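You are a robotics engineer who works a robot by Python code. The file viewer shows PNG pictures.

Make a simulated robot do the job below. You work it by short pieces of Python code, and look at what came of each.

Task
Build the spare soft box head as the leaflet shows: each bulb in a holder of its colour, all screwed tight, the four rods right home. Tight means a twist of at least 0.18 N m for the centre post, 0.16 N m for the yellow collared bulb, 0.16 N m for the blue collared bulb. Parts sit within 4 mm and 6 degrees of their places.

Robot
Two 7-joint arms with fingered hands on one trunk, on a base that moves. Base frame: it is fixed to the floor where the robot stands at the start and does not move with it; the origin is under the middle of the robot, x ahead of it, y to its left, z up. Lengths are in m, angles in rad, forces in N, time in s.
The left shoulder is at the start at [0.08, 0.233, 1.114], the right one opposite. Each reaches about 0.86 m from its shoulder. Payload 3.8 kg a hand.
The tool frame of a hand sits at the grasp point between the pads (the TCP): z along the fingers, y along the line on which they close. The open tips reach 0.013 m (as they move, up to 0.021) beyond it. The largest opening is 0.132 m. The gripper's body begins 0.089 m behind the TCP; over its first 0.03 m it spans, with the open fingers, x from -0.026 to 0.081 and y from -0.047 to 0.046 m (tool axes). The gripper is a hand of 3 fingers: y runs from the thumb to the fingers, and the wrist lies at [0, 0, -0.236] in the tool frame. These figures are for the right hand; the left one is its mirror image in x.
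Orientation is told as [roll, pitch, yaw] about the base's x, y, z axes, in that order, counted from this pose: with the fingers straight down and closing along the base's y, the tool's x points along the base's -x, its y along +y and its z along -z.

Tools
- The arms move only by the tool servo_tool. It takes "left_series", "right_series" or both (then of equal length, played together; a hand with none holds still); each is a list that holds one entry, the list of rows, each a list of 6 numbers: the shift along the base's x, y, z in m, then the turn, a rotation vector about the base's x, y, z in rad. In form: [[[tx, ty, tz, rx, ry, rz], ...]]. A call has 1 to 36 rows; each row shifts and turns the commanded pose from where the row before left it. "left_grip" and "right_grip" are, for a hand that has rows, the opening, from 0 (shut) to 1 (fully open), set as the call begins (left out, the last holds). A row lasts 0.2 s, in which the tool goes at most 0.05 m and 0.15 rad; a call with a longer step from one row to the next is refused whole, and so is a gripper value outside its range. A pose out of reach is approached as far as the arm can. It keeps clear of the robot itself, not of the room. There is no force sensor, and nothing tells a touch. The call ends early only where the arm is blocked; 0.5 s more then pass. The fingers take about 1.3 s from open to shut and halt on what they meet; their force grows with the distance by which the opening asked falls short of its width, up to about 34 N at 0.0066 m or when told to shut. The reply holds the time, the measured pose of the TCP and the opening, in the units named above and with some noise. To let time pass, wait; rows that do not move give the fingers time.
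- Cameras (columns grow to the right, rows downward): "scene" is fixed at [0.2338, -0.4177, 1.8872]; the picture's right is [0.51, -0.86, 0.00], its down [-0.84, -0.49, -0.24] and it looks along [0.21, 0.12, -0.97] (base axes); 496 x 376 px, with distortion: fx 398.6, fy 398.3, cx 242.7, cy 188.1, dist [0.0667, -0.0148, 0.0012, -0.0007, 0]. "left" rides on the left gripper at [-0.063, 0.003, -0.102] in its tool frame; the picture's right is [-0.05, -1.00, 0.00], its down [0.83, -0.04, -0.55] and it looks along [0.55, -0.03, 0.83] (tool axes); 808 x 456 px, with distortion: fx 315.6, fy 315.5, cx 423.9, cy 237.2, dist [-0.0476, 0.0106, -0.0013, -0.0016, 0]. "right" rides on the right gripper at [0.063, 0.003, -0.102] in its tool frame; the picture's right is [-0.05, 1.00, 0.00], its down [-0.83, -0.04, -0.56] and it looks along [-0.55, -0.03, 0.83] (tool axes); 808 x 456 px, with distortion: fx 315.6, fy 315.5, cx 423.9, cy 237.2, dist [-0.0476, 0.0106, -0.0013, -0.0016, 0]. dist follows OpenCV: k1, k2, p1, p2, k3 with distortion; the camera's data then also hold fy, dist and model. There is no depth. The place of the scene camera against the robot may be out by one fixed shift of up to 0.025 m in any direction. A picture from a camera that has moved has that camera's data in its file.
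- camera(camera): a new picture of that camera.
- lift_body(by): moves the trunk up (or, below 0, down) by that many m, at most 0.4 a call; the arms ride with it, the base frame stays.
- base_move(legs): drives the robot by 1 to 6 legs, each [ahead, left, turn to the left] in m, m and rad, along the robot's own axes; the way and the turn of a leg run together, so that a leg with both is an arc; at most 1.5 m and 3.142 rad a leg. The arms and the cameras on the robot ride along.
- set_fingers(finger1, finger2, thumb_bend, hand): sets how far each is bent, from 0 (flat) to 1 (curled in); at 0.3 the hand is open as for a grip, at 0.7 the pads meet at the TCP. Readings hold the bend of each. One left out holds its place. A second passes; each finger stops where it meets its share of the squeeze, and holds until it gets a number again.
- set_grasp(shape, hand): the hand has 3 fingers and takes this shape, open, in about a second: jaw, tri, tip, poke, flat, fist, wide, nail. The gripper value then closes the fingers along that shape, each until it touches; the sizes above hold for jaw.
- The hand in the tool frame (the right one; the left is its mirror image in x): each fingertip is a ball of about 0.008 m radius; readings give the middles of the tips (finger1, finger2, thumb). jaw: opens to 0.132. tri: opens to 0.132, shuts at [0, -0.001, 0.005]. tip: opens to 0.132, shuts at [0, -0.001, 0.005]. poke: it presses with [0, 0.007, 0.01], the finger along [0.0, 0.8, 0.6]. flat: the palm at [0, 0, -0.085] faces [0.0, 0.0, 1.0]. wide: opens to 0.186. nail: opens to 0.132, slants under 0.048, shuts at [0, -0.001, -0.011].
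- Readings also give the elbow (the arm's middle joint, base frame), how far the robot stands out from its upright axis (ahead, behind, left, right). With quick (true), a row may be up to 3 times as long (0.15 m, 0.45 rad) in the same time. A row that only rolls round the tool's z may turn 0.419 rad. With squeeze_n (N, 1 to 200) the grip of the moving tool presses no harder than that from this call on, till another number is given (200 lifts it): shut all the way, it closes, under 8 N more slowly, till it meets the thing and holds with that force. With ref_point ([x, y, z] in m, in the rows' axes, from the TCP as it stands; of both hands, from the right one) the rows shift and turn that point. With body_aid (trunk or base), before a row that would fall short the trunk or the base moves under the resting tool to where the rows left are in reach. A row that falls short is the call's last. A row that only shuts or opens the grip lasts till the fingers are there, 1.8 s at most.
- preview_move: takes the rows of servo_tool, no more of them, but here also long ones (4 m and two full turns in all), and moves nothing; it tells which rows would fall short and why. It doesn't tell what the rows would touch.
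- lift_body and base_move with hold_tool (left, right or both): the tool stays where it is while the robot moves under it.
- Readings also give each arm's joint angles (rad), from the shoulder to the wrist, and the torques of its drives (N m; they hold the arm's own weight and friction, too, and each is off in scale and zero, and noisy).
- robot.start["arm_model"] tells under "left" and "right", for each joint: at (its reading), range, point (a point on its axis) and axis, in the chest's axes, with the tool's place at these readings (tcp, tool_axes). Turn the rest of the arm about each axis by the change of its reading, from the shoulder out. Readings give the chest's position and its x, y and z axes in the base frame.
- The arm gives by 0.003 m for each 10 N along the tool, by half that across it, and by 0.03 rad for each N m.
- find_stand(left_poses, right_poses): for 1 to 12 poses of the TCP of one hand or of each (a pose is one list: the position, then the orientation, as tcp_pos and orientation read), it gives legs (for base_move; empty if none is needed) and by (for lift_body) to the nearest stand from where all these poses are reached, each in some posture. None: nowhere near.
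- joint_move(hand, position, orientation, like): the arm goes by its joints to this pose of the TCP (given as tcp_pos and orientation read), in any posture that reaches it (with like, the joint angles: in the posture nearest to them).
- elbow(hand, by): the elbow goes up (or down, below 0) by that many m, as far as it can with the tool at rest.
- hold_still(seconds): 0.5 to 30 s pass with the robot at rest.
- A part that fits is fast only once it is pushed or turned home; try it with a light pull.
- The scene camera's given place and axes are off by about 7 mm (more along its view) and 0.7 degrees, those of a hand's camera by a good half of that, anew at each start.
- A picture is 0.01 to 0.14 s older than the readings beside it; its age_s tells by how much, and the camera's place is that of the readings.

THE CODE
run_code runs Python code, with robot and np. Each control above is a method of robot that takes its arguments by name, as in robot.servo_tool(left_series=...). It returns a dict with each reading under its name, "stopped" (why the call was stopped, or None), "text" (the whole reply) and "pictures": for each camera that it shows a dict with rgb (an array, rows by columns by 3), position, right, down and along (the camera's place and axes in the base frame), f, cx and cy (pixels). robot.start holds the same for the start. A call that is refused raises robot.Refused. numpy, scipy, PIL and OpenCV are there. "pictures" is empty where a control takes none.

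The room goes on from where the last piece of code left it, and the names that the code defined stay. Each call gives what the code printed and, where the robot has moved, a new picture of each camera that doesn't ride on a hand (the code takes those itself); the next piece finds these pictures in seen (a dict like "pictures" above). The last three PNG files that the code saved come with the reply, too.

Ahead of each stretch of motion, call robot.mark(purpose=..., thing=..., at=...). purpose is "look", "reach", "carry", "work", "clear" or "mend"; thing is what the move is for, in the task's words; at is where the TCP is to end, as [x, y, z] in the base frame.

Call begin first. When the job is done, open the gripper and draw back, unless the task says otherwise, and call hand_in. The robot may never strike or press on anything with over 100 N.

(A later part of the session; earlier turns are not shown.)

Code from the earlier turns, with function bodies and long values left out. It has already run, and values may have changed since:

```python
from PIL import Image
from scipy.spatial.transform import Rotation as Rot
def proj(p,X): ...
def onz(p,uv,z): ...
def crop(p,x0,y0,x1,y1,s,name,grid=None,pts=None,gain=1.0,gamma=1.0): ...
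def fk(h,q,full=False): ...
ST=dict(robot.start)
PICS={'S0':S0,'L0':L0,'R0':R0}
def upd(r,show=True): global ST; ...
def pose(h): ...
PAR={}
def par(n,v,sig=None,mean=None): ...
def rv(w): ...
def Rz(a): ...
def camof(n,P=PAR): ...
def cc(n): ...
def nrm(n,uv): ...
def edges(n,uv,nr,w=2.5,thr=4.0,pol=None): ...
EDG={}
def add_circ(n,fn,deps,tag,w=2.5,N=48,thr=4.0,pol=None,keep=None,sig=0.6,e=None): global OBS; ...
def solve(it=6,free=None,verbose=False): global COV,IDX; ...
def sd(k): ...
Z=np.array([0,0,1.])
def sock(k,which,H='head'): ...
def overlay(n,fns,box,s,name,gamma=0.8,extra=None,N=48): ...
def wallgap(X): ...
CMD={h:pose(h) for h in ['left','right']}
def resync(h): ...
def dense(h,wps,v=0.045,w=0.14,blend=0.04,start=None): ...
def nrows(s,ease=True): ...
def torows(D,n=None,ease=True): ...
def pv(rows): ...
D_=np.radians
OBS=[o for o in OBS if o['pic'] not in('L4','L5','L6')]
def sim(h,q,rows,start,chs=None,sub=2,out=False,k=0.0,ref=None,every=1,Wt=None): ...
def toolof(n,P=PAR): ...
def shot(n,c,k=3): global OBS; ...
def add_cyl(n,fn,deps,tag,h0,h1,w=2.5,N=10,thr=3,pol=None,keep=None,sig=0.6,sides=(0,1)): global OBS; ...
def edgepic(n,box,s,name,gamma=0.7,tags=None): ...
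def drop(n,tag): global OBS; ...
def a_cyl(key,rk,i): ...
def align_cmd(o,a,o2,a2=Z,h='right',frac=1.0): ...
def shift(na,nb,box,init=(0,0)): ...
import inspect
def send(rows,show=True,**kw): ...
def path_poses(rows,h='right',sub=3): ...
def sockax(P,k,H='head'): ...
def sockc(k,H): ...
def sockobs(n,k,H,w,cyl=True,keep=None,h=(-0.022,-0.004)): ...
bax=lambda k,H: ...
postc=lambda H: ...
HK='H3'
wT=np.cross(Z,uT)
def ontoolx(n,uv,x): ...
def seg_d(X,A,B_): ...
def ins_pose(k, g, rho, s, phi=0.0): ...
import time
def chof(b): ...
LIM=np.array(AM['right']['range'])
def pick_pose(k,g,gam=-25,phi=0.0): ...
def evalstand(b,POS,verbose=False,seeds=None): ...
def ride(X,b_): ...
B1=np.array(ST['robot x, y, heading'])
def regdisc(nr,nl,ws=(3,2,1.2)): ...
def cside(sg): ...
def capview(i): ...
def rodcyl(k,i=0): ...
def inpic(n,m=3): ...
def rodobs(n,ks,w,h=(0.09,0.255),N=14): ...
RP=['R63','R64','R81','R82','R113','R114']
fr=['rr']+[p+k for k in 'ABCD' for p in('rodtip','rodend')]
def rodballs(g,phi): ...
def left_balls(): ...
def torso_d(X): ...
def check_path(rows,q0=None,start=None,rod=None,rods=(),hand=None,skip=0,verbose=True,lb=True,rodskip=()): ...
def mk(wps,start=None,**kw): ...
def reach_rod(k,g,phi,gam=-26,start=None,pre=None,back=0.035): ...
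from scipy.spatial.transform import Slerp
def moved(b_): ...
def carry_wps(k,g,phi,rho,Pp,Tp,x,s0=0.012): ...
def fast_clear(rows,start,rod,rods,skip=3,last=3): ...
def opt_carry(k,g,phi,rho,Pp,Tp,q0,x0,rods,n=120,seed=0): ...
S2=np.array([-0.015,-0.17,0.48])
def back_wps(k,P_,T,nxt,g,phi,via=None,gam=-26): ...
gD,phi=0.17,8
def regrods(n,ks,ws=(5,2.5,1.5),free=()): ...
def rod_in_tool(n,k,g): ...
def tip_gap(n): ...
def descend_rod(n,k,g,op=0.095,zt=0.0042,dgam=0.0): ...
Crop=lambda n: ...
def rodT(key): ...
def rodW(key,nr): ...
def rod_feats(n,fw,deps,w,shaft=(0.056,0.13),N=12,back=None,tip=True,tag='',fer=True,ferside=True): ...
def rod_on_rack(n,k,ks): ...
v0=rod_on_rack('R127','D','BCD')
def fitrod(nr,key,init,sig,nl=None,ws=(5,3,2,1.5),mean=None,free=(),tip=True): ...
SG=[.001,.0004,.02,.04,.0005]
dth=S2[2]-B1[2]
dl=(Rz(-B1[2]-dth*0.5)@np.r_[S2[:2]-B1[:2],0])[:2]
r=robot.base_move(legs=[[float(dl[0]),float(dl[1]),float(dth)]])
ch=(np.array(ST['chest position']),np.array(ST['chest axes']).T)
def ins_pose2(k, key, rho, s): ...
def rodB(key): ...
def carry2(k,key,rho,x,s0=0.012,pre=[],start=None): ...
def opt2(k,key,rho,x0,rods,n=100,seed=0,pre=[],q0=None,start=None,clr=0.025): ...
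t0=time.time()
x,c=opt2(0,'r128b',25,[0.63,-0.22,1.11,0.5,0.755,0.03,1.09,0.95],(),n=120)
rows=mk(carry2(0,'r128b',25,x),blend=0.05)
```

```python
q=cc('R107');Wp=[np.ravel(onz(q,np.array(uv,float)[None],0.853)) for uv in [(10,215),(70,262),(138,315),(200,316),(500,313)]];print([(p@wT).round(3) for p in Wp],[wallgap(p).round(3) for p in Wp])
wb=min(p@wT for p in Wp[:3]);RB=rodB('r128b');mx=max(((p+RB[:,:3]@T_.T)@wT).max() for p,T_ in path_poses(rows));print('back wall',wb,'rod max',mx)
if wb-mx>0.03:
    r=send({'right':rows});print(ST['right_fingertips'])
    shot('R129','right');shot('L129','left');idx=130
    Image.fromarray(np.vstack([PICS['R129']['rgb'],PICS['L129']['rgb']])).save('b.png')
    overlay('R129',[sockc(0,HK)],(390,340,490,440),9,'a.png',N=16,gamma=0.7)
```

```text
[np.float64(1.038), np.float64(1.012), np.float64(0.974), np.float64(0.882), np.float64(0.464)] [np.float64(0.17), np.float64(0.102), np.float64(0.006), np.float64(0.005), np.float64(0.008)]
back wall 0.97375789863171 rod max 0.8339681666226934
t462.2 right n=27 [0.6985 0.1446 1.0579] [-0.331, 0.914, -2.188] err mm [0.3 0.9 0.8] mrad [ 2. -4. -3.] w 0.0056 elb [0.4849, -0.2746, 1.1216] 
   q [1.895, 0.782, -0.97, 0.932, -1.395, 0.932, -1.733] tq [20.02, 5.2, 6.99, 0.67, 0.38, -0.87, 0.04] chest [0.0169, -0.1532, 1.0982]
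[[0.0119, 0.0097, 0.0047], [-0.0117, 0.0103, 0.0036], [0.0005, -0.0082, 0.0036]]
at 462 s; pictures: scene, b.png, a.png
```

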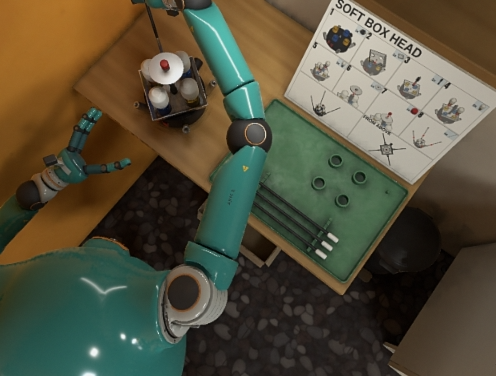

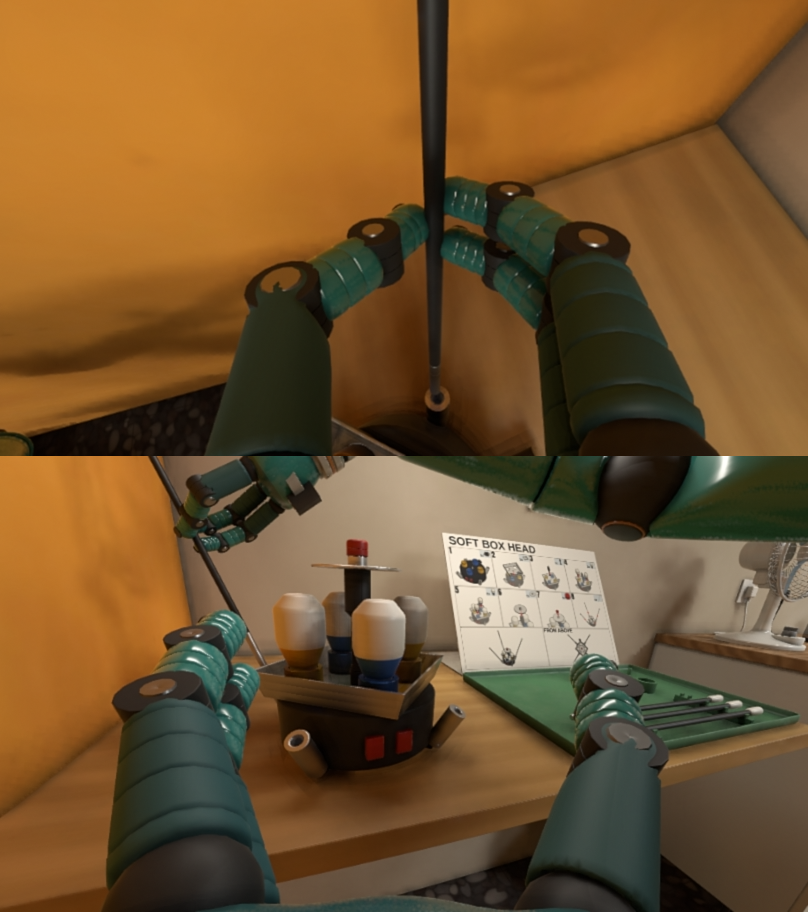

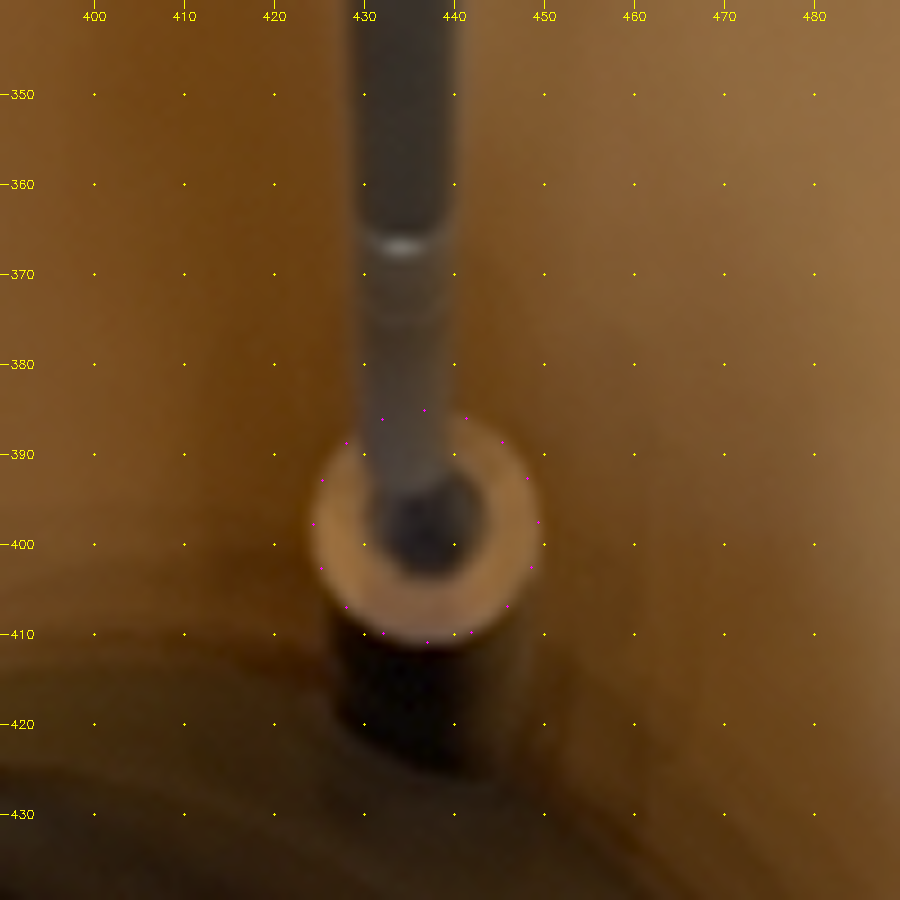

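```python
par('sb',[0.005],[.0005])
def sockb(k,H): return lambda P:(sock(k,0,H)(P)[0],sockax(P,k,H),P['sb'][0])
def regleft(nl,ws=(3,2,1.3)):
    kk=inpic(nl)
    for w in ws:
        add_cyl(nl,a_cyl('dp','dq',1),['dp','dq'],'hside',-0.007,-0.002,w=w,N=5,thr=3,keep=kk)
        add_cyl(nl,postc(HK),[HK,'pr'],'pg',1.008,1.023,w=w,N=8,thr=5,keep=kk)
        sockobs(nl,2,HK,w,h=(-0.03,-0.004),keep=kk);sockobs(nl,1,HK,w,cyl=False,keep=kk)
        solve(3,free=['pic_'+nl])
def aim(nr,nl,k,key,prev,tip=False,sig=SG,mean=None):
    if nl: regleft(nl)
    fitrod(nr,key,PAR[prev],sig,mean=np.r_[PAR[prev][0],v0[1],PAR[prev][2:4],v0[4]] if mean is None else mean,tip=tip,ws=(4,2.5,1.5))
    for w in (3,2,1.3):
        o,a=rodW(key,nr)(PAR);q=cc(nr);L_=proj(q,np.array([o-a*0.002,o+a*0.05]));wd=abs(np.linalg.norm(np.diff(proj(q,np.array([o,o+q['right']*0.0039])),axis=0)))
        off=lambda uv,X:seg_d(uv,L_[0],L_[1])>wd+2.0
        add_circ(nr,sockc(k,HK),[HK,'sk','st','sr'],f'so{k}',w=w,N=48,thr=2.5,keep=off,sig=0.6)
        add_circ(nr,sockb(k,HK),[HK,'sk','st','sb'],f'sb{k}',w=min(w,2),N=32,thr=3,pol=[1,1,1],keep=off,sig=0.8)
        if nl: rod_feats(nl,rodW(key,nr),[key,'pic_'+nr],w,shaft=(0.055,PAR[key][4]-0.03),back=(PAR[key][4]+0.04,0.28),N=8,tag='h',tip=False,ferside=False)
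        solve(4,free=['pic_'+nr,key,'sb']+(['pic_'+nl] if nl else []))
    return aim_rep(nr,k,key)
def aim_rep(nr,k,key):
    o,a=rodW(key,nr)(PAR);M=sock(k,0,HK)(PAR)[0];ak=sockax(PAR,k,HK);t,T=toolof(nr);e=T[:,1]-ak*(ak@T[:,1]);e/=np.linalg.norm(e);Fm=np.c_[ak,e,np.cross(ak,e)]
    print('tip-mouth mm (axial,y,z)',((o-M)@Fm*1000).round(1),'tilt mrad',(a@Fm*1000)[1:].round(0),'rod',PAR[key].round(4),'pic',(PAR['pic_'+nr]*1000).round(1),'sb',PAR['sb'])
    return o,a
o,a=aim('R129','L129',0,'r129','r128b')
c=proj(cc('L129'),(o+a*0.09)[None])[0]
Image.fromarray(np.hstack([edgepic('R129',(400,330,480,430),9,None,0.6,None),edgepic('L129',(140,0,300,225),4,None,0.6,'h')])).save('a.png')
```

```text
r129 [ 0.0007  0.0024 -0.0248  0.1693  0.1684] sd [0.     0.0004 0.0006 0.0037 0.0005] tip in tool [-165.9   -3.5   30.8]
tip-mouth mm (axial,y,z) [13.4 -1.7  1.4] tilt mrad [19. -8.] rod [ 0.0007  0.0022 -0.0248  0.1701  0.1683] pic [-0.1  0.1 -0.2  0.1 -0.5 -0.8] sb [0.0052226]
at 462 s; pictures: a.png
```

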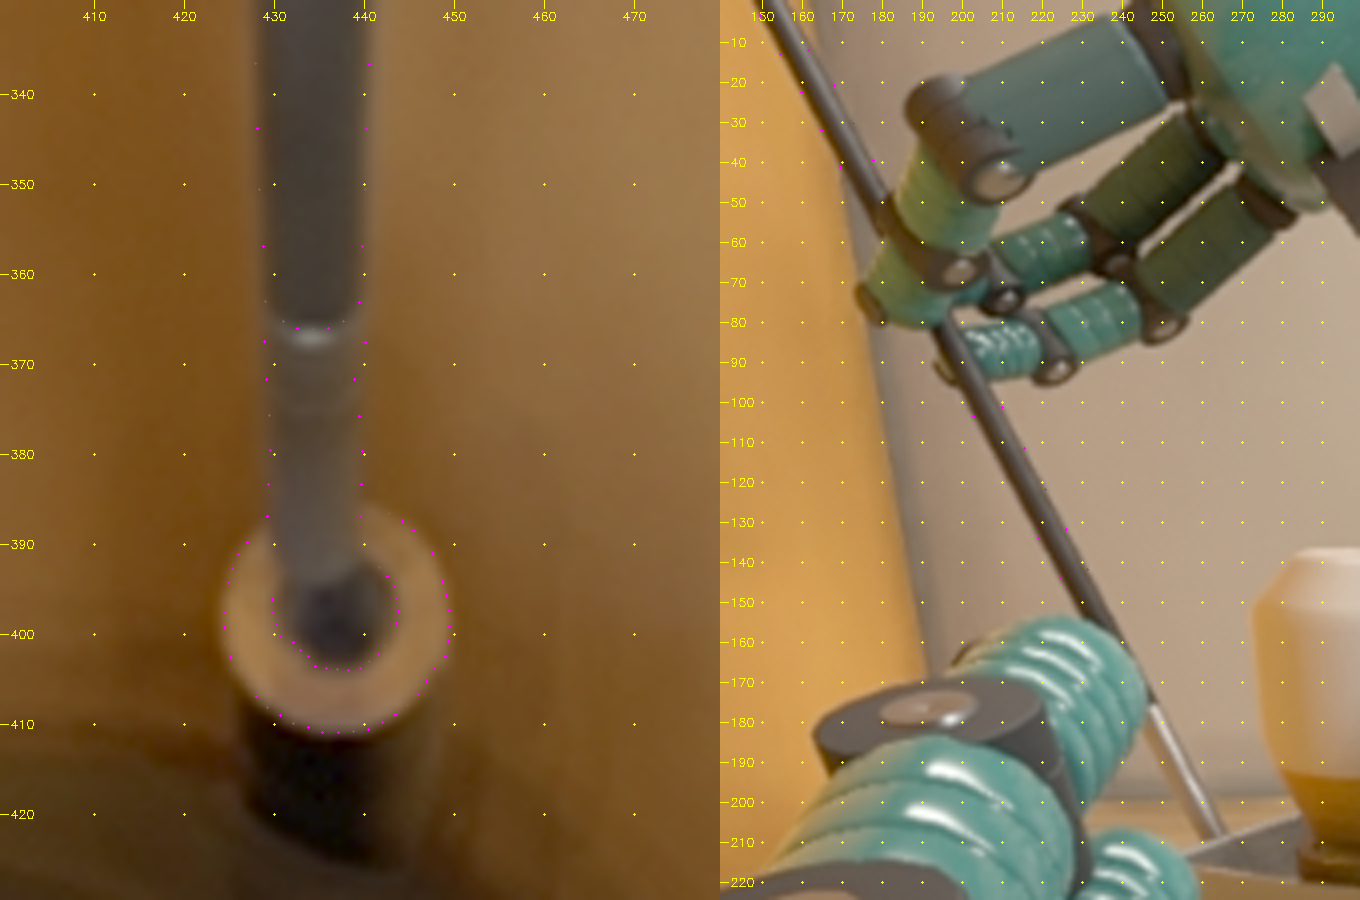

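```python
PAR['st'][0]=D_(29.5)
def enter(k,o,a,depth=0.008):
    M=sock(k,0,HK)(PAR)[0];ak=sockax(PAR,k,HK);P1,T1=align_cmd(o,a,M+ak*0.004,ak)
    rows=mk([(P1,T1,0.005),(P1-ak*(0.004+depth),None,0.004)],blend=0.001);return rows
rows=enter(0,o,a);print(len(rows))
r=send({'right':rows})
shot('R130','right');shot('L130','left');idx=131
def sockview(n,k,s=9,h=45):
    c=proj(cc(n),sock(k,0,HK)(PAR)[0][None])[0];x0=int(np.clip(c[0]-40,0,728));y0=int(np.clip(c[1]-h-15,0,456-2*h));return crop(PICS[n],x0,y0,x0+80,y0+2*h,s,None,grid=10,gamma=0.55)
Image.fromarray(sockview('R130',0)).save('a.png')
fitrod('R130','r130',PAR['r129'],SG,mean=np.r_[PAR['r129'][0],v0[1],PAR['r129'][2:4],v0[4]],tip=False,ws=(3,2,1.5))
```

```text
6
t463.7 right n=6 [0.6912 0.1383 1.0382] [-0.315, 0.9, -2.159] err mm [ 0.6  1.2 -0.1] mrad [1. 5. 3.] w 0.005 elb [0.489, -0.2875, 1.1154] 
   q [1.855, 0.812, -0.977, 1.005, -1.403, 0.918, -1.717] tq [19.88, 4.57, 7.05, 0.25, 0.35, -0.81, -0.04] chest [0.0169, -0.1532, 1.0982]
r130 [ 0.0007  0.0025 -0.0249  0.1777  0.1684] sd [0.     0.0004 0.0006 0.0037 0.0005] tip in tool [-165.7   -3.5   32.2]
at 464 s; pictures: scene, a.png
```

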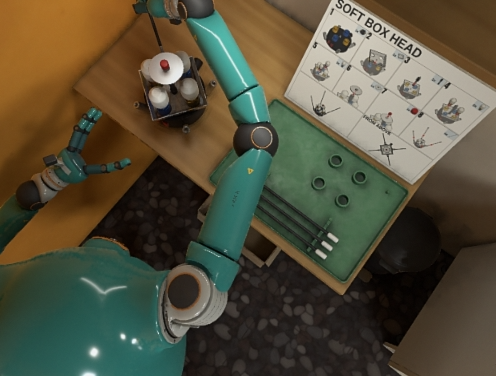

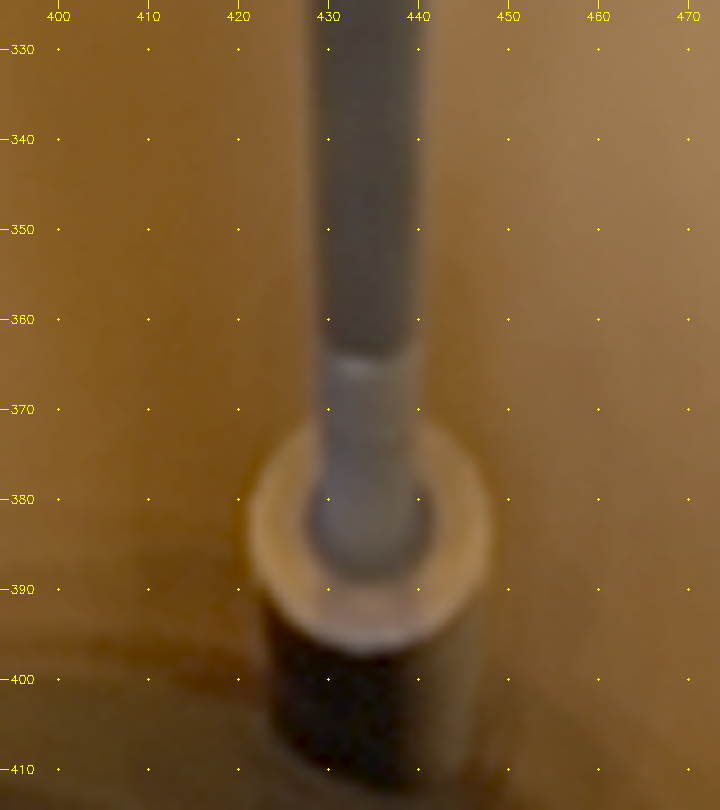

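```python
o,a=aim('R130','L130',0,'r130','r130')
TQ0=np.array(ST['right_joint torques'])
def force(tq0=None):
    tq0=TQ0 if tq0 is None else tq0;q=np.array(ST['right_joint angles']);p,T,pts,axs=fk('right',q,True);J=np.cross(axs,p-pts)@ch[1].T
    d=np.array(ST['right_joint torques'])-tq0;W=1/np.array([.5,.5,.35,.3,.2,.2,.06]);F=-np.linalg.lstsq(J[:6]*W[:6,None],(d*W)[:6],rcond=None)[0];return F
def adv(k,d,step=0.005,**kw):
    ak=sockax(PAR,k,HK);r=send({'right':mk([(CMD['right'][0]-ak*d,None,step)])},show=False,**kw);P_,T=pose('right');F=force();e=P_-CMD['right'][0]
    print('t',ST['time_s'],'adv',d,'F axial',round(F@ak,1),'F tool yz',(T.T@F)[1:].round(1),'lag mm',round(e@ak*1000,1),'lat',((T.T@e)[1:]*1000).round(1),'w',ST['right_gripper_width'],ST['right_fingertips'],r['stopped']);return F@ak
```

```text
r130 [ 0.0007  0.0024 -0.0248  0.1778  0.1684] sd [0.     0.0004 0.0006 0.0037 0.0005] tip in tool [-165.7   -3.5   32.2]
tip-mouth mm (axial,y,z) [-8.7 -0.3 -0.1] tilt mrad [ 4. -4.] rod [ 0.0006  0.0022 -0.0248  0.1798  0.1685] pic [ 0.1  1.4  0.1 -1.4 -1.2  0.2] sb [0.00522747]
at 464 s; pictures: none, as the robot has not moved
```

```python
robot.mark(purpose='work',thing='first rod',at=(CMD['right'][0]-sockax(PAR,0,HK)*0.036).tolist())
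f=adv(0,0.020,0.006)
shot('R131','right');shot('L131','left');idx=132
Image.fromarray(sockview('R131',0)).save('a.png')
```

```text
t 465.2 adv 0.02 F axial 0.2 F tool yz [0.  0.7] lag mm 0.4 lat [-0.7  0.8] w 0.005 [[0.0123, 0.0092, 0.0041], [-0.0117, 0.0103, 0.0036], [0.0005, -0.0082, 0.0036]] None
at 465 s; pictures: scene, a.png
```

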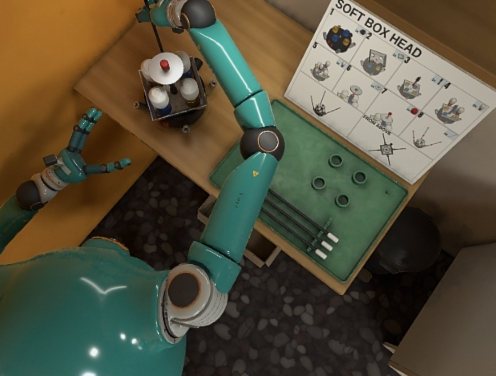

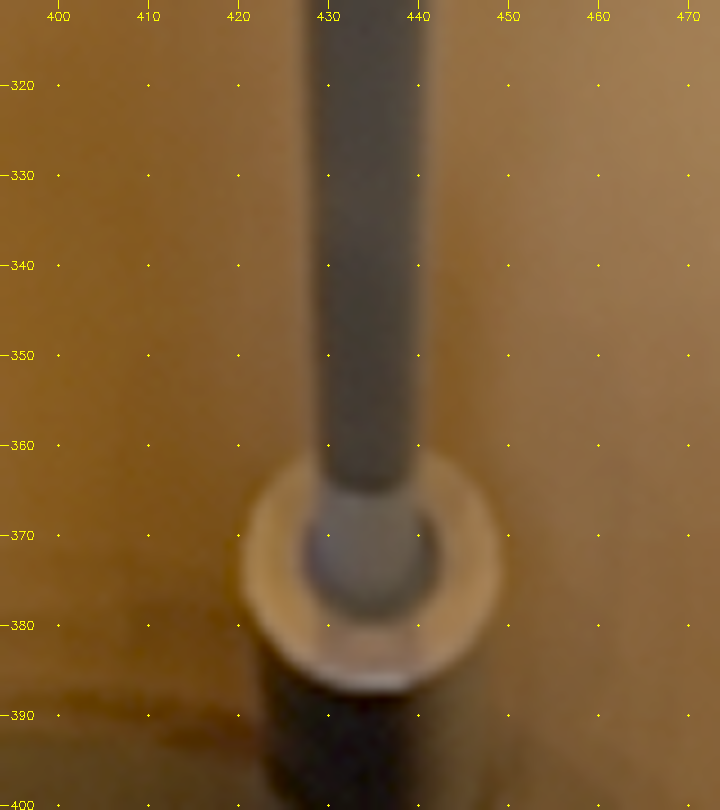

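```python
dep=0.0287
f=adv(0,0.008,0.004,right_grip=0,squeeze_n=30);dep+=0.008
while f<4 and dep<0.056:
    f=adv(0,0.005,0.003);dep+=0.005
print('cmd depth',dep)
shot('R132','right');shot('L132','left');idx=133
o,a=aim('R132','L132',0,'r132','r130')
Image.fromarray(np.hstack([sockview('R132',0),edgepic('L132',(150,25,310,227),4,None,0.6,'h')[:808].repeat(1,0) if False else np.pad(edgepic('L132',(150,25,310,227),4,None,0.6,'h'),((0,2),(0,0),(0,0)))])).save('a.png')
```

```text
t 466.2 adv 0.008 F axial -0.3 F tool yz [0.1 1.2] lag mm -0.1 lat [-0.2  0.6] w 0.0051 [[0.0125, 0.0083, 0.0036], [-0.0117, 0.0103, 0.0036], [-0.0005, -0.0078, 0.0032]] None
t 467.3 adv 0.005 F axial 6.0 F tool yz [ 0.1 -0.4] lag mm 4.8 lat [ 0.1 -2.1] w 0.0051 [[0.0125, 0.0083, 0.0036], [-0.0117, 0.0103, 0.0036], [-0.0005, -0.0078, 0.0032]] None
cmd depth 0.041699999999999994
r132 [ 0.001   0.0023 -0.0275  0.1771  0.1684] sd [0.     0.0004 0.0007 0.0037 0.0005] tip in tool [-165.7   -3.6   31.9]
tip-mouth mm (axial,y,z) [-38.6  -0.5  -0.9] tilt mrad [5. 0.] rod [ 0.0011  0.0027 -0.0276  0.1713  0.168 ] pic [ 0.2  0.4 -1.4 -0.7  0.4 -0.4] sb [0.0053466]
at 467 s; pictures: scene, a.png
```

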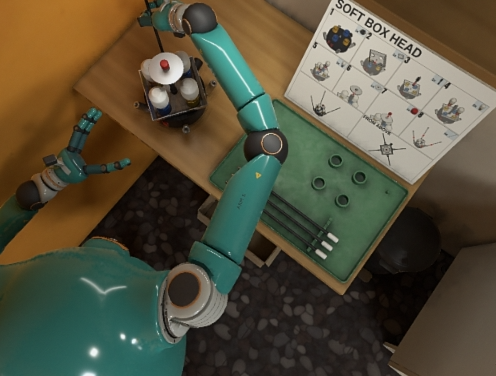

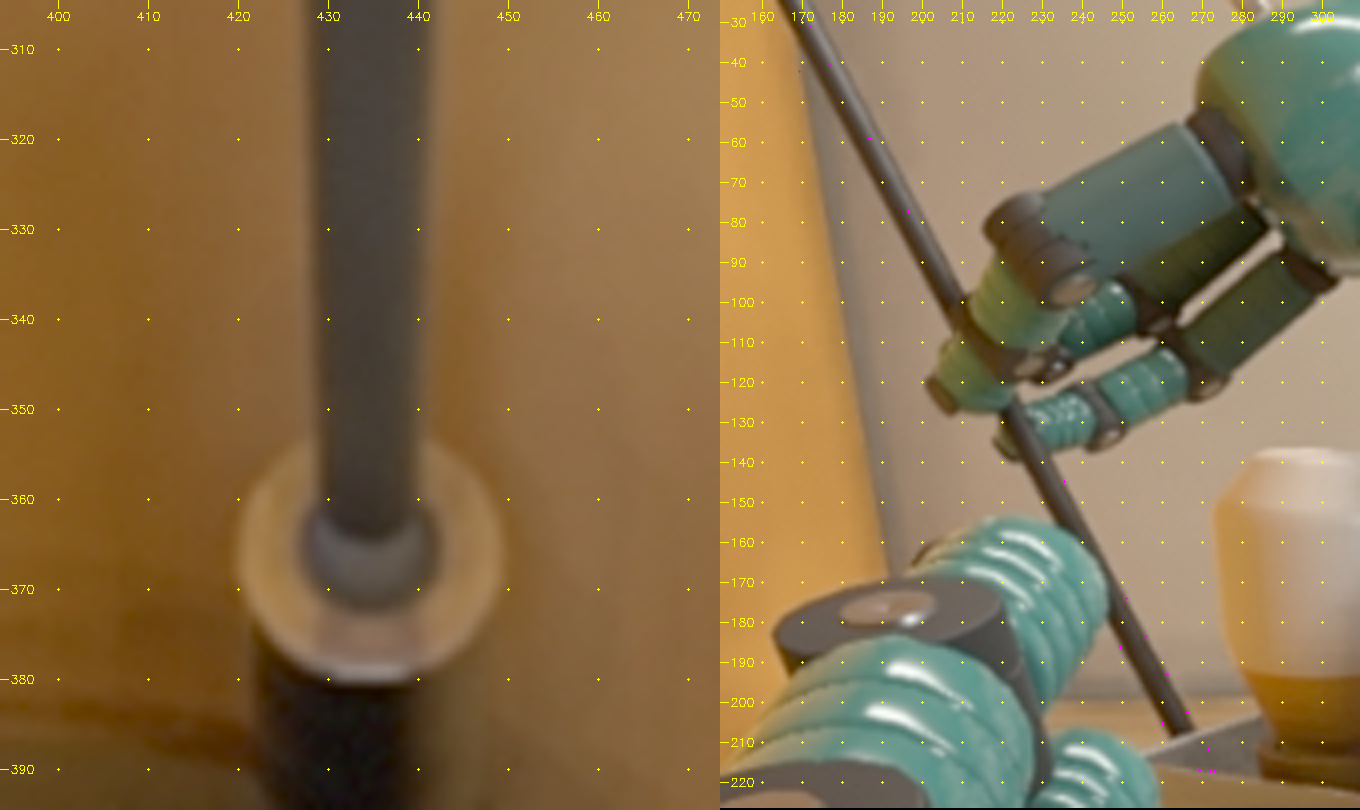

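```python
def rot_err(): P_,T=pose('right');return (T.T@Rot.from_matrix(T@CMD['right'][1].T).as_rotvec()*1000).round(0)
print(rot_err(),ST['right_joint torques'],TQ0)
def headshift(a,b): return shift(a,b,(340,80,375,140)),shift(a,b,(440,245,470,285)),shift(a,b,(470,110,560,190))
f=adv(0,0.005,0.003);print(rot_err())
shot('R133','right');shot('L133','left');idx=134
print('head',headshift('L131','L133'))
print('rod in L',shift('L132','L133',(205,80,285,135)))
Image.fromarray(np.hstack([sockview('R132',0),sockview('R133',0)])).save('a.png')
```

```text
[4. 3. 1.] [15.2, 4.42, 4.83, 0.61, 0.22, 0.44, 0.12] [19.88  4.57  7.05  0.25  0.35 -0.81 -0.04]
t 468.1 adv 0.005 F axial 13.3 F tool yz [0.9 0.6] lag mm 9.3 lat [-0.1 -3.2] w 0.0051 [[0.0125, 0.0083, 0.0036], [-0.0117, 0.0103, 0.0036], [-0.0005, -0.0078, 0.0032]] None
[ 5. 11. -2.]
head (array([0.19, 0.12]), array([-0.02, -0.01]), array([0.  , 0.14]))
rod in L [0.6  0.36]
at 468 s; pictures: scene, a.png
```

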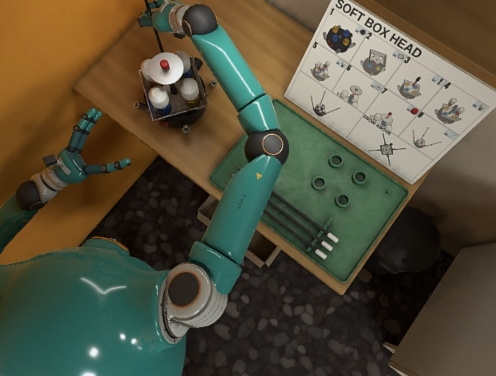

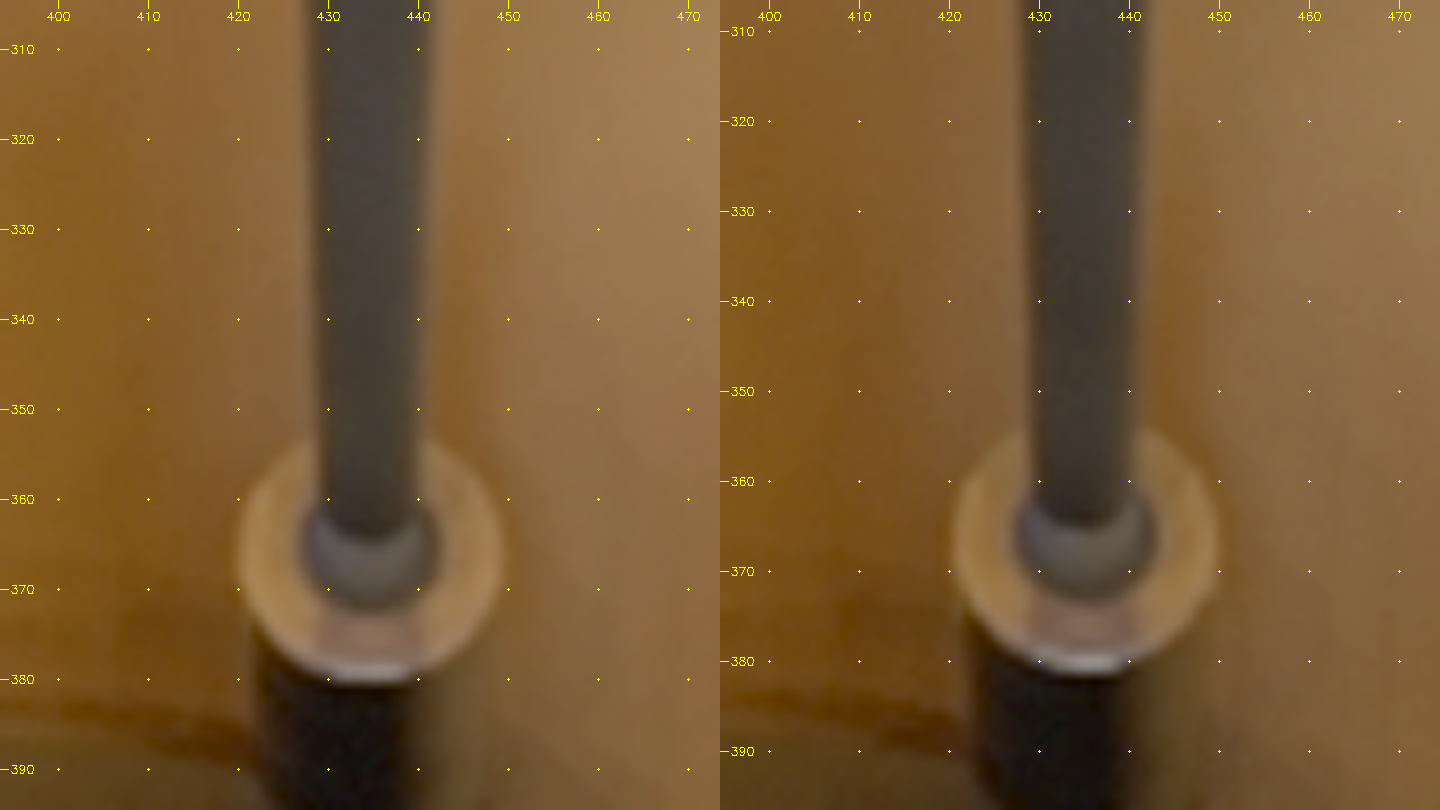

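```python
f=adv(0,0.006,0.003);print(rot_err())
shot('R134','right');shot('L134','left');idx=135
print('head',headshift('L131','L134'))
print('hand in L',shift('L133','L134',(205,80,285,135)))
Image.fromarray(np.hstack([sockview('R133',0),sockview('R134',0)])).save('a.png')
```

```text
t 469.3 adv 0.006 F axial 3.4 F tool yz [3.  7.1] lag mm 1.9 lat [0.4 1.1] w 0.0015 [[0.0112, 0.0024, 0.0024], [-0.0117, 0.0051, 0.0022], [0.0008, 0.0011, -0.0008]] None
[ 3.  2. -1.]
head (array([ 4.93, -0.07]), array([1.68, 1.52]), array([0.31, 0.13]))
hand in L [ 3.17 11.42]
at 470 s; pictures: scene, a.png
```

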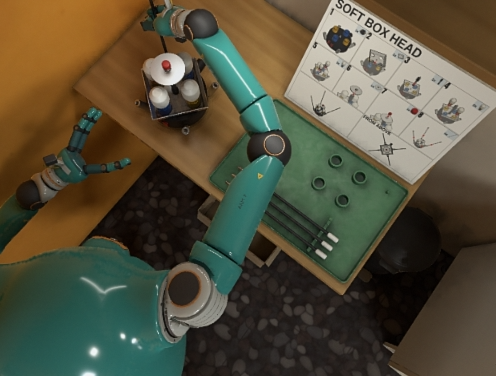

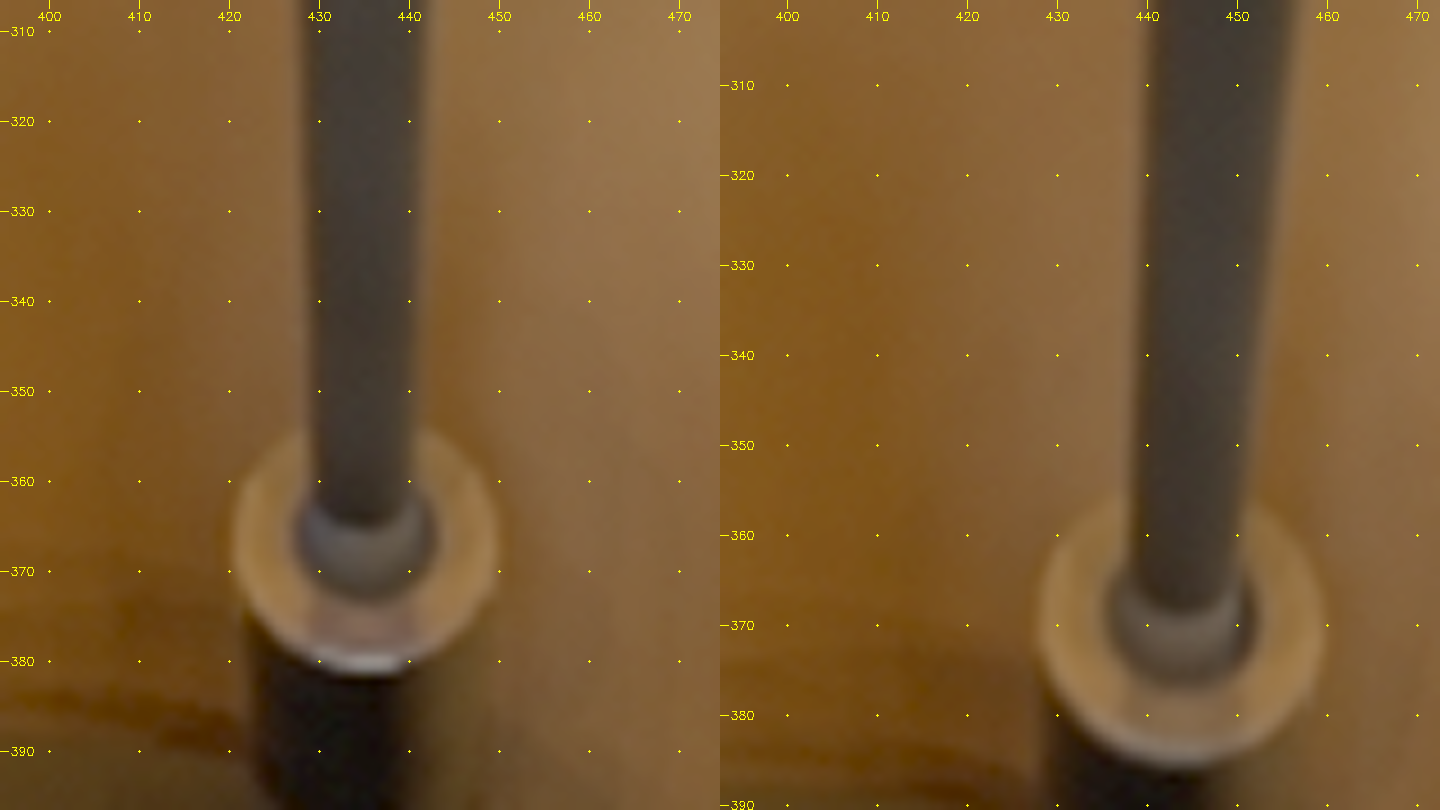

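```python
Image.fromarray(np.vstack([PICS['R134']['rgb'],PICS['L134']['rgb']])).save('b.png')
Image.fromarray(np.hstack([crop(PICS['R134'],330,100,560,400,3,None,grid=10,gamma=0.55),crop(PICS['L134'],170,30,320,210,5,None,grid=10,gamma=0.6)])).save('a.png')
print(ST['right_joint torques'],ST['right_bend'])
```

```text
[18.46, 5.41, 7.58, 1.17, 0.97, 0.3, 0.07] [0.73, 0.72, 0.76]
at 470 s; pictures: b.png, a.png
```

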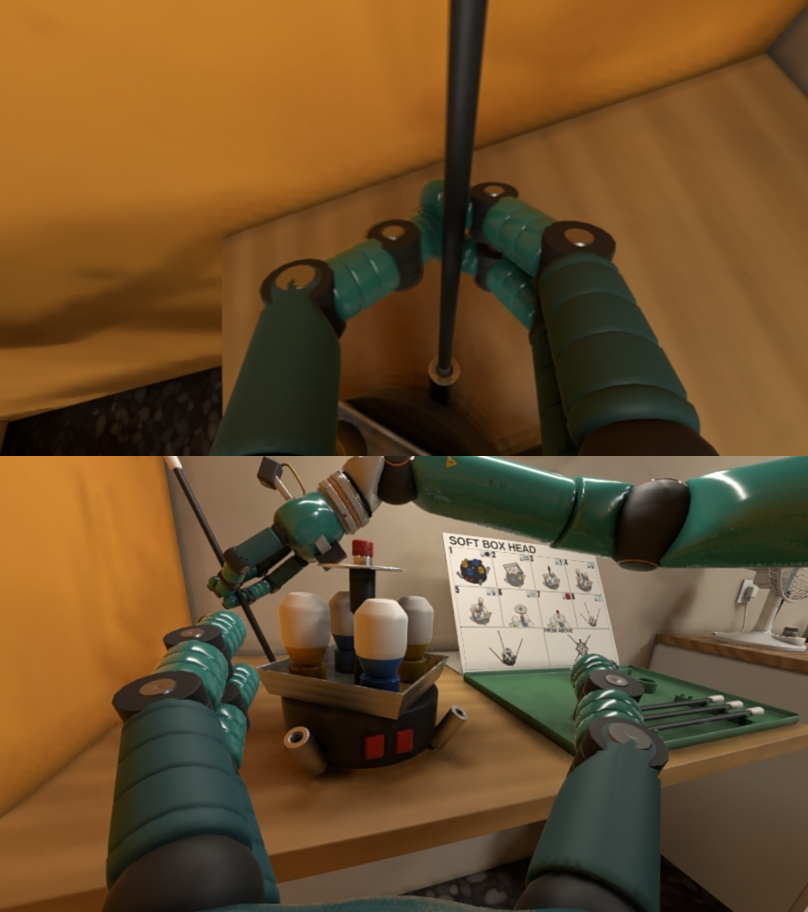

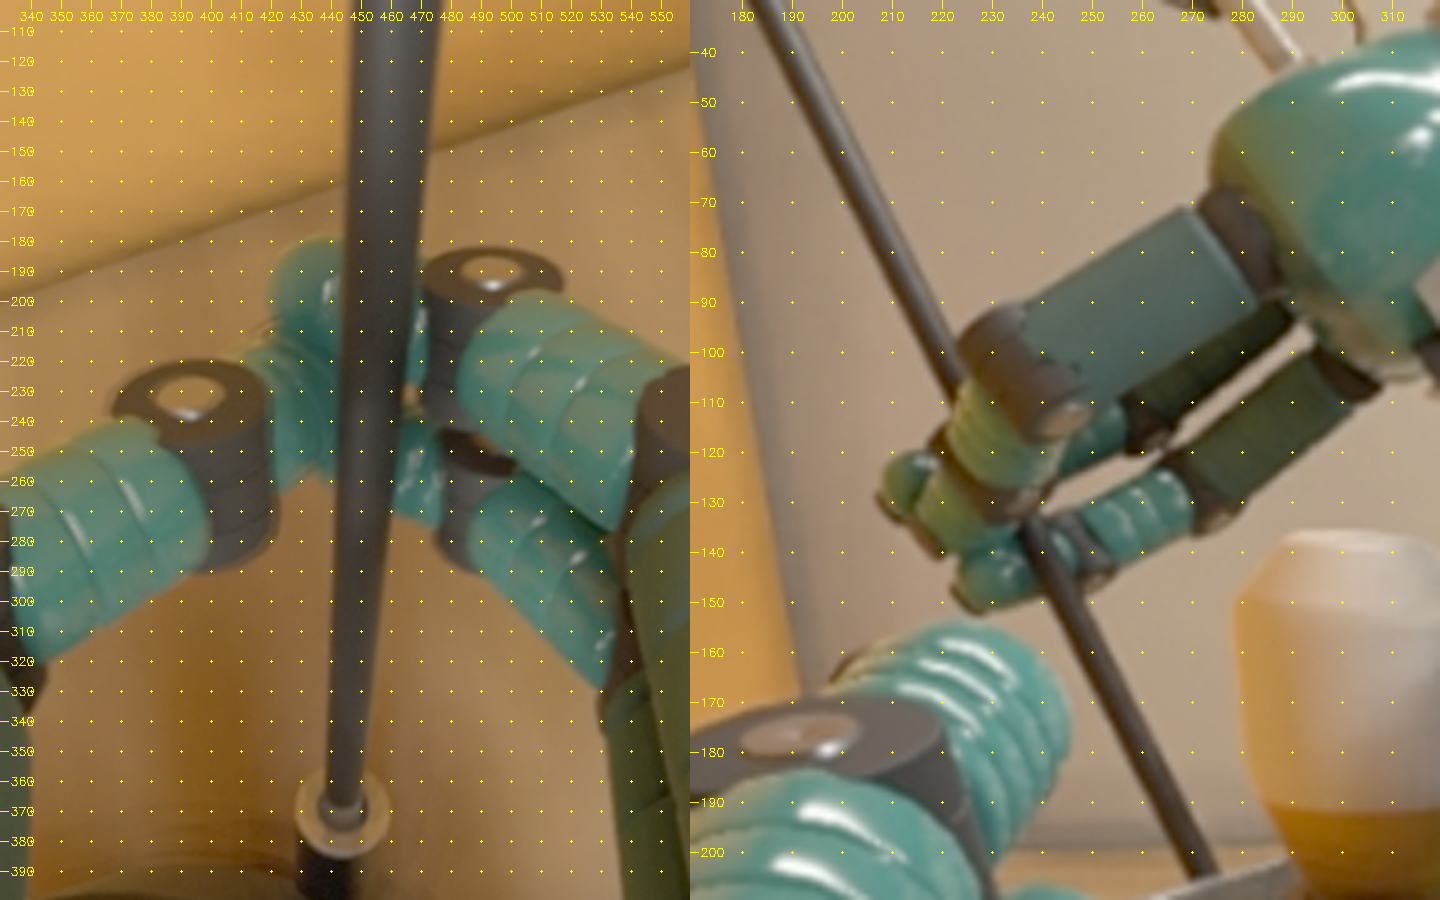

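```python
robot.mark(purpose='mend',thing='first rod',at=CMD['right'][0].tolist())
r=send({'right':np.zeros((2,6))},right_grip=0.17);print(ST['right_fingertips'])
shot('R135','right');shot('L135','left');idx=136
print('head',headshift('L131','L135'))
Image.fromarray(np.hstack([crop(PICS['R135'],330,100,560,400,3,None,grid=10,gamma=0.55),crop(PICS['L135'],150,0,330,225,4,None,grid=10,gamma=0.6)])).save('a.png')
Image.fromarray(np.hstack([sockview('R133',0),sockview('R135',0)])).save('b.png')
```

```text
t470.9 right n=2 [0.6771 0.1218 0.9997] [-0.316, 0.9, -2.158] err mm [ 1.1  0.7 -0.3] mrad [1. 5. 5.] w 0.0242 elb [0.4871, -0.3195, 1.0974] 
   q [1.768, 0.894, -1.023, 1.182, -1.421, 0.82, -1.651] tq [19.31, 5.23, 7.81, 0.24, 0.26, -0.74, 0.0] chest [0.0172, -0.1538, 1.0985]
[[0.0116, 0.0211, 0.0046], [-0.0119, 0.0195, 0.0057], [0.0002, -0.0202, 0.0044]]
head (array([3.47, 0.47]), array([0.84, 1.22]), array([-0.04,  0.05]))
at 471 s; pictures: scene, a.png, b.png
```

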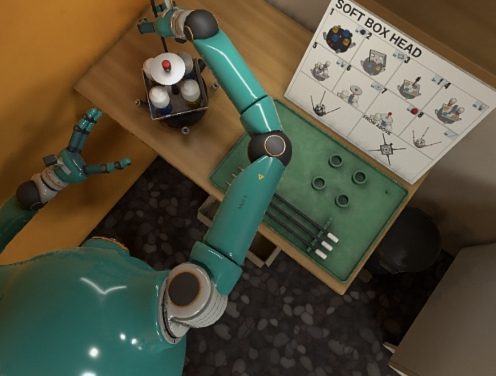

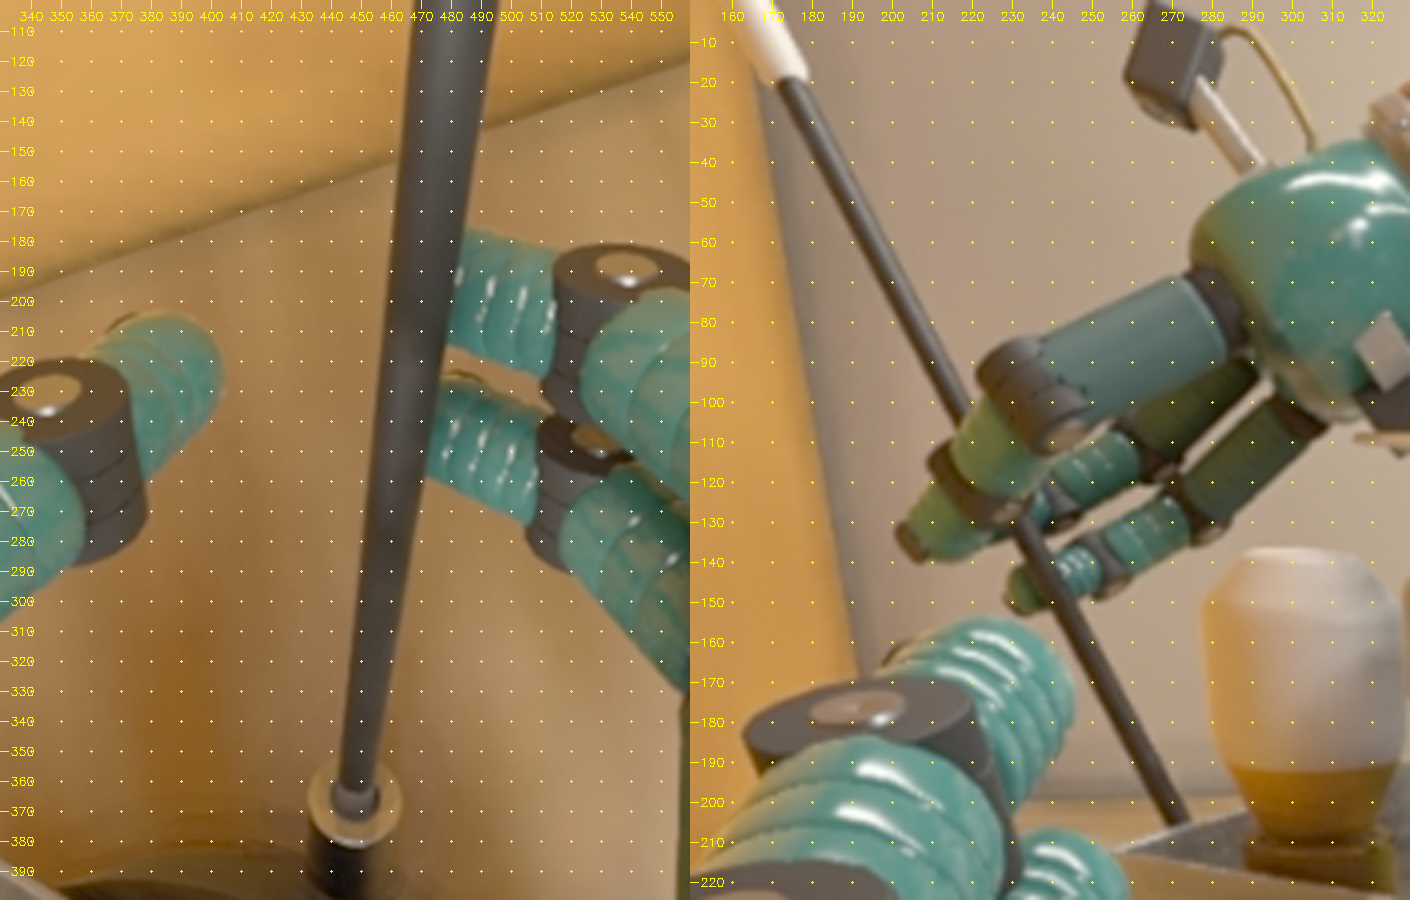

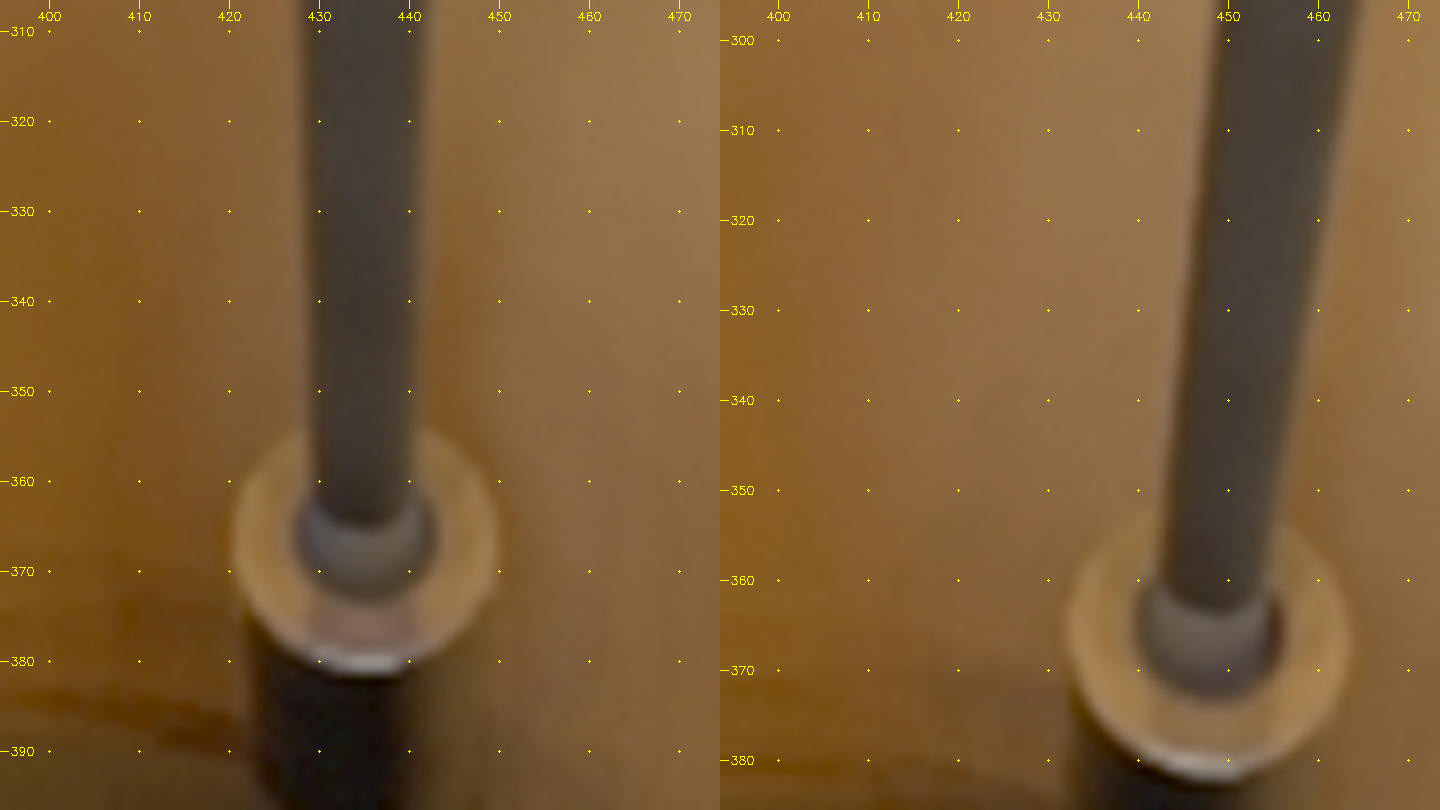

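```python
def newhead(key,prev,nls=(),nrs=(),ws=(8,5,3,2,1.3),extra=None):
    global HK
    par(key,PAR[prev],[.01,.01,.1])
    for w in ws:
        for nl in nls:
            kk=inpic(nl)
            add_cyl(nl,postc(key),[key,'pr'],'pg',1.008,1.023,w=w,N=8,thr=5,keep=kk,pol=[1,1,1])
            sockobs(nl,2,key,min(w,4),h=(-0.03,-0.004),keep=kk);sockobs(nl,1,key,min(w,4),cyl=False,keep=kk)
            add_cyl(nl,bax(1,key),[key,'bs'],'b1',0.053,0.075,w=min(w,4),N=8,thr=3,keep=kk)
            add_cyl(nl,bax(2,key),[key,'bs'],'b2',0.053,0.075,w=min(w,4),N=8,thr=3,keep=kk)
        for nr,k,off in nrs:
            add_circ(nr,sockc(k,key),[key,'sk','st','sr'],f'so{k}',w=min(w,4),N=48,thr=2.5,keep=off,sig=0.6)
        solve(3,free=[key]+['pic_'+n for n in nls]+['pic_'+n[0] for n in nrs])
    HK=key;print(key,PAR[key].round(4),sd(key).round(4),'from start',np.linalg.norm(PAR[key][:2]-np.array([0.5712,0.0472])).round(4),np.degrees(0.318-PAR[key][2]).round(1))
# first guess from the socket mouths
q=cc('R135');X0=np.ravel(onz(q,np.array([[447.5,367.0]]),PAR['sk'][1]));print(X0,sock(0,0,'H3')(PAR)[0])
qL=cc('L135');print([proj(qL,sock(k,0,'H3')(PAR)[0][None]).round(1) for k in (1,2)])
par('Hg',PAR['H3']+np.array([0.0015,-0.004,-0.05]))
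newhead('H4','Hg',nls=['L135'],nrs=[('R135',0,lambda uv,X:uv[:,1]>358)])
a1=overlay('L135',[sockc(1,HK),sockc(2,HK),lambda P:(np.r_[P[HK][:2],1.0265],Z,0.0417)],(260,70,500,330),3.5,None,N=20)
a2=overlay('R135',[sockc(0,HK)],(410,320,490,411),10,None,N=20)
Image.fromarray(np.hstack([a1,a2])).save('a.png')
```

```text
[0.64516915 0.07181765 0.8979985 ] [0.63937692 0.08095476 0.8979985 ]
[array([[296.7, 283. ]]), array([[456.7, 253.6]])]
H4 [ 0.5685 -0.0024 -0.0158] [0.0005 0.0004 0.0023] from start 0.0497 19.1
at 471 s; pictures: a.png
```

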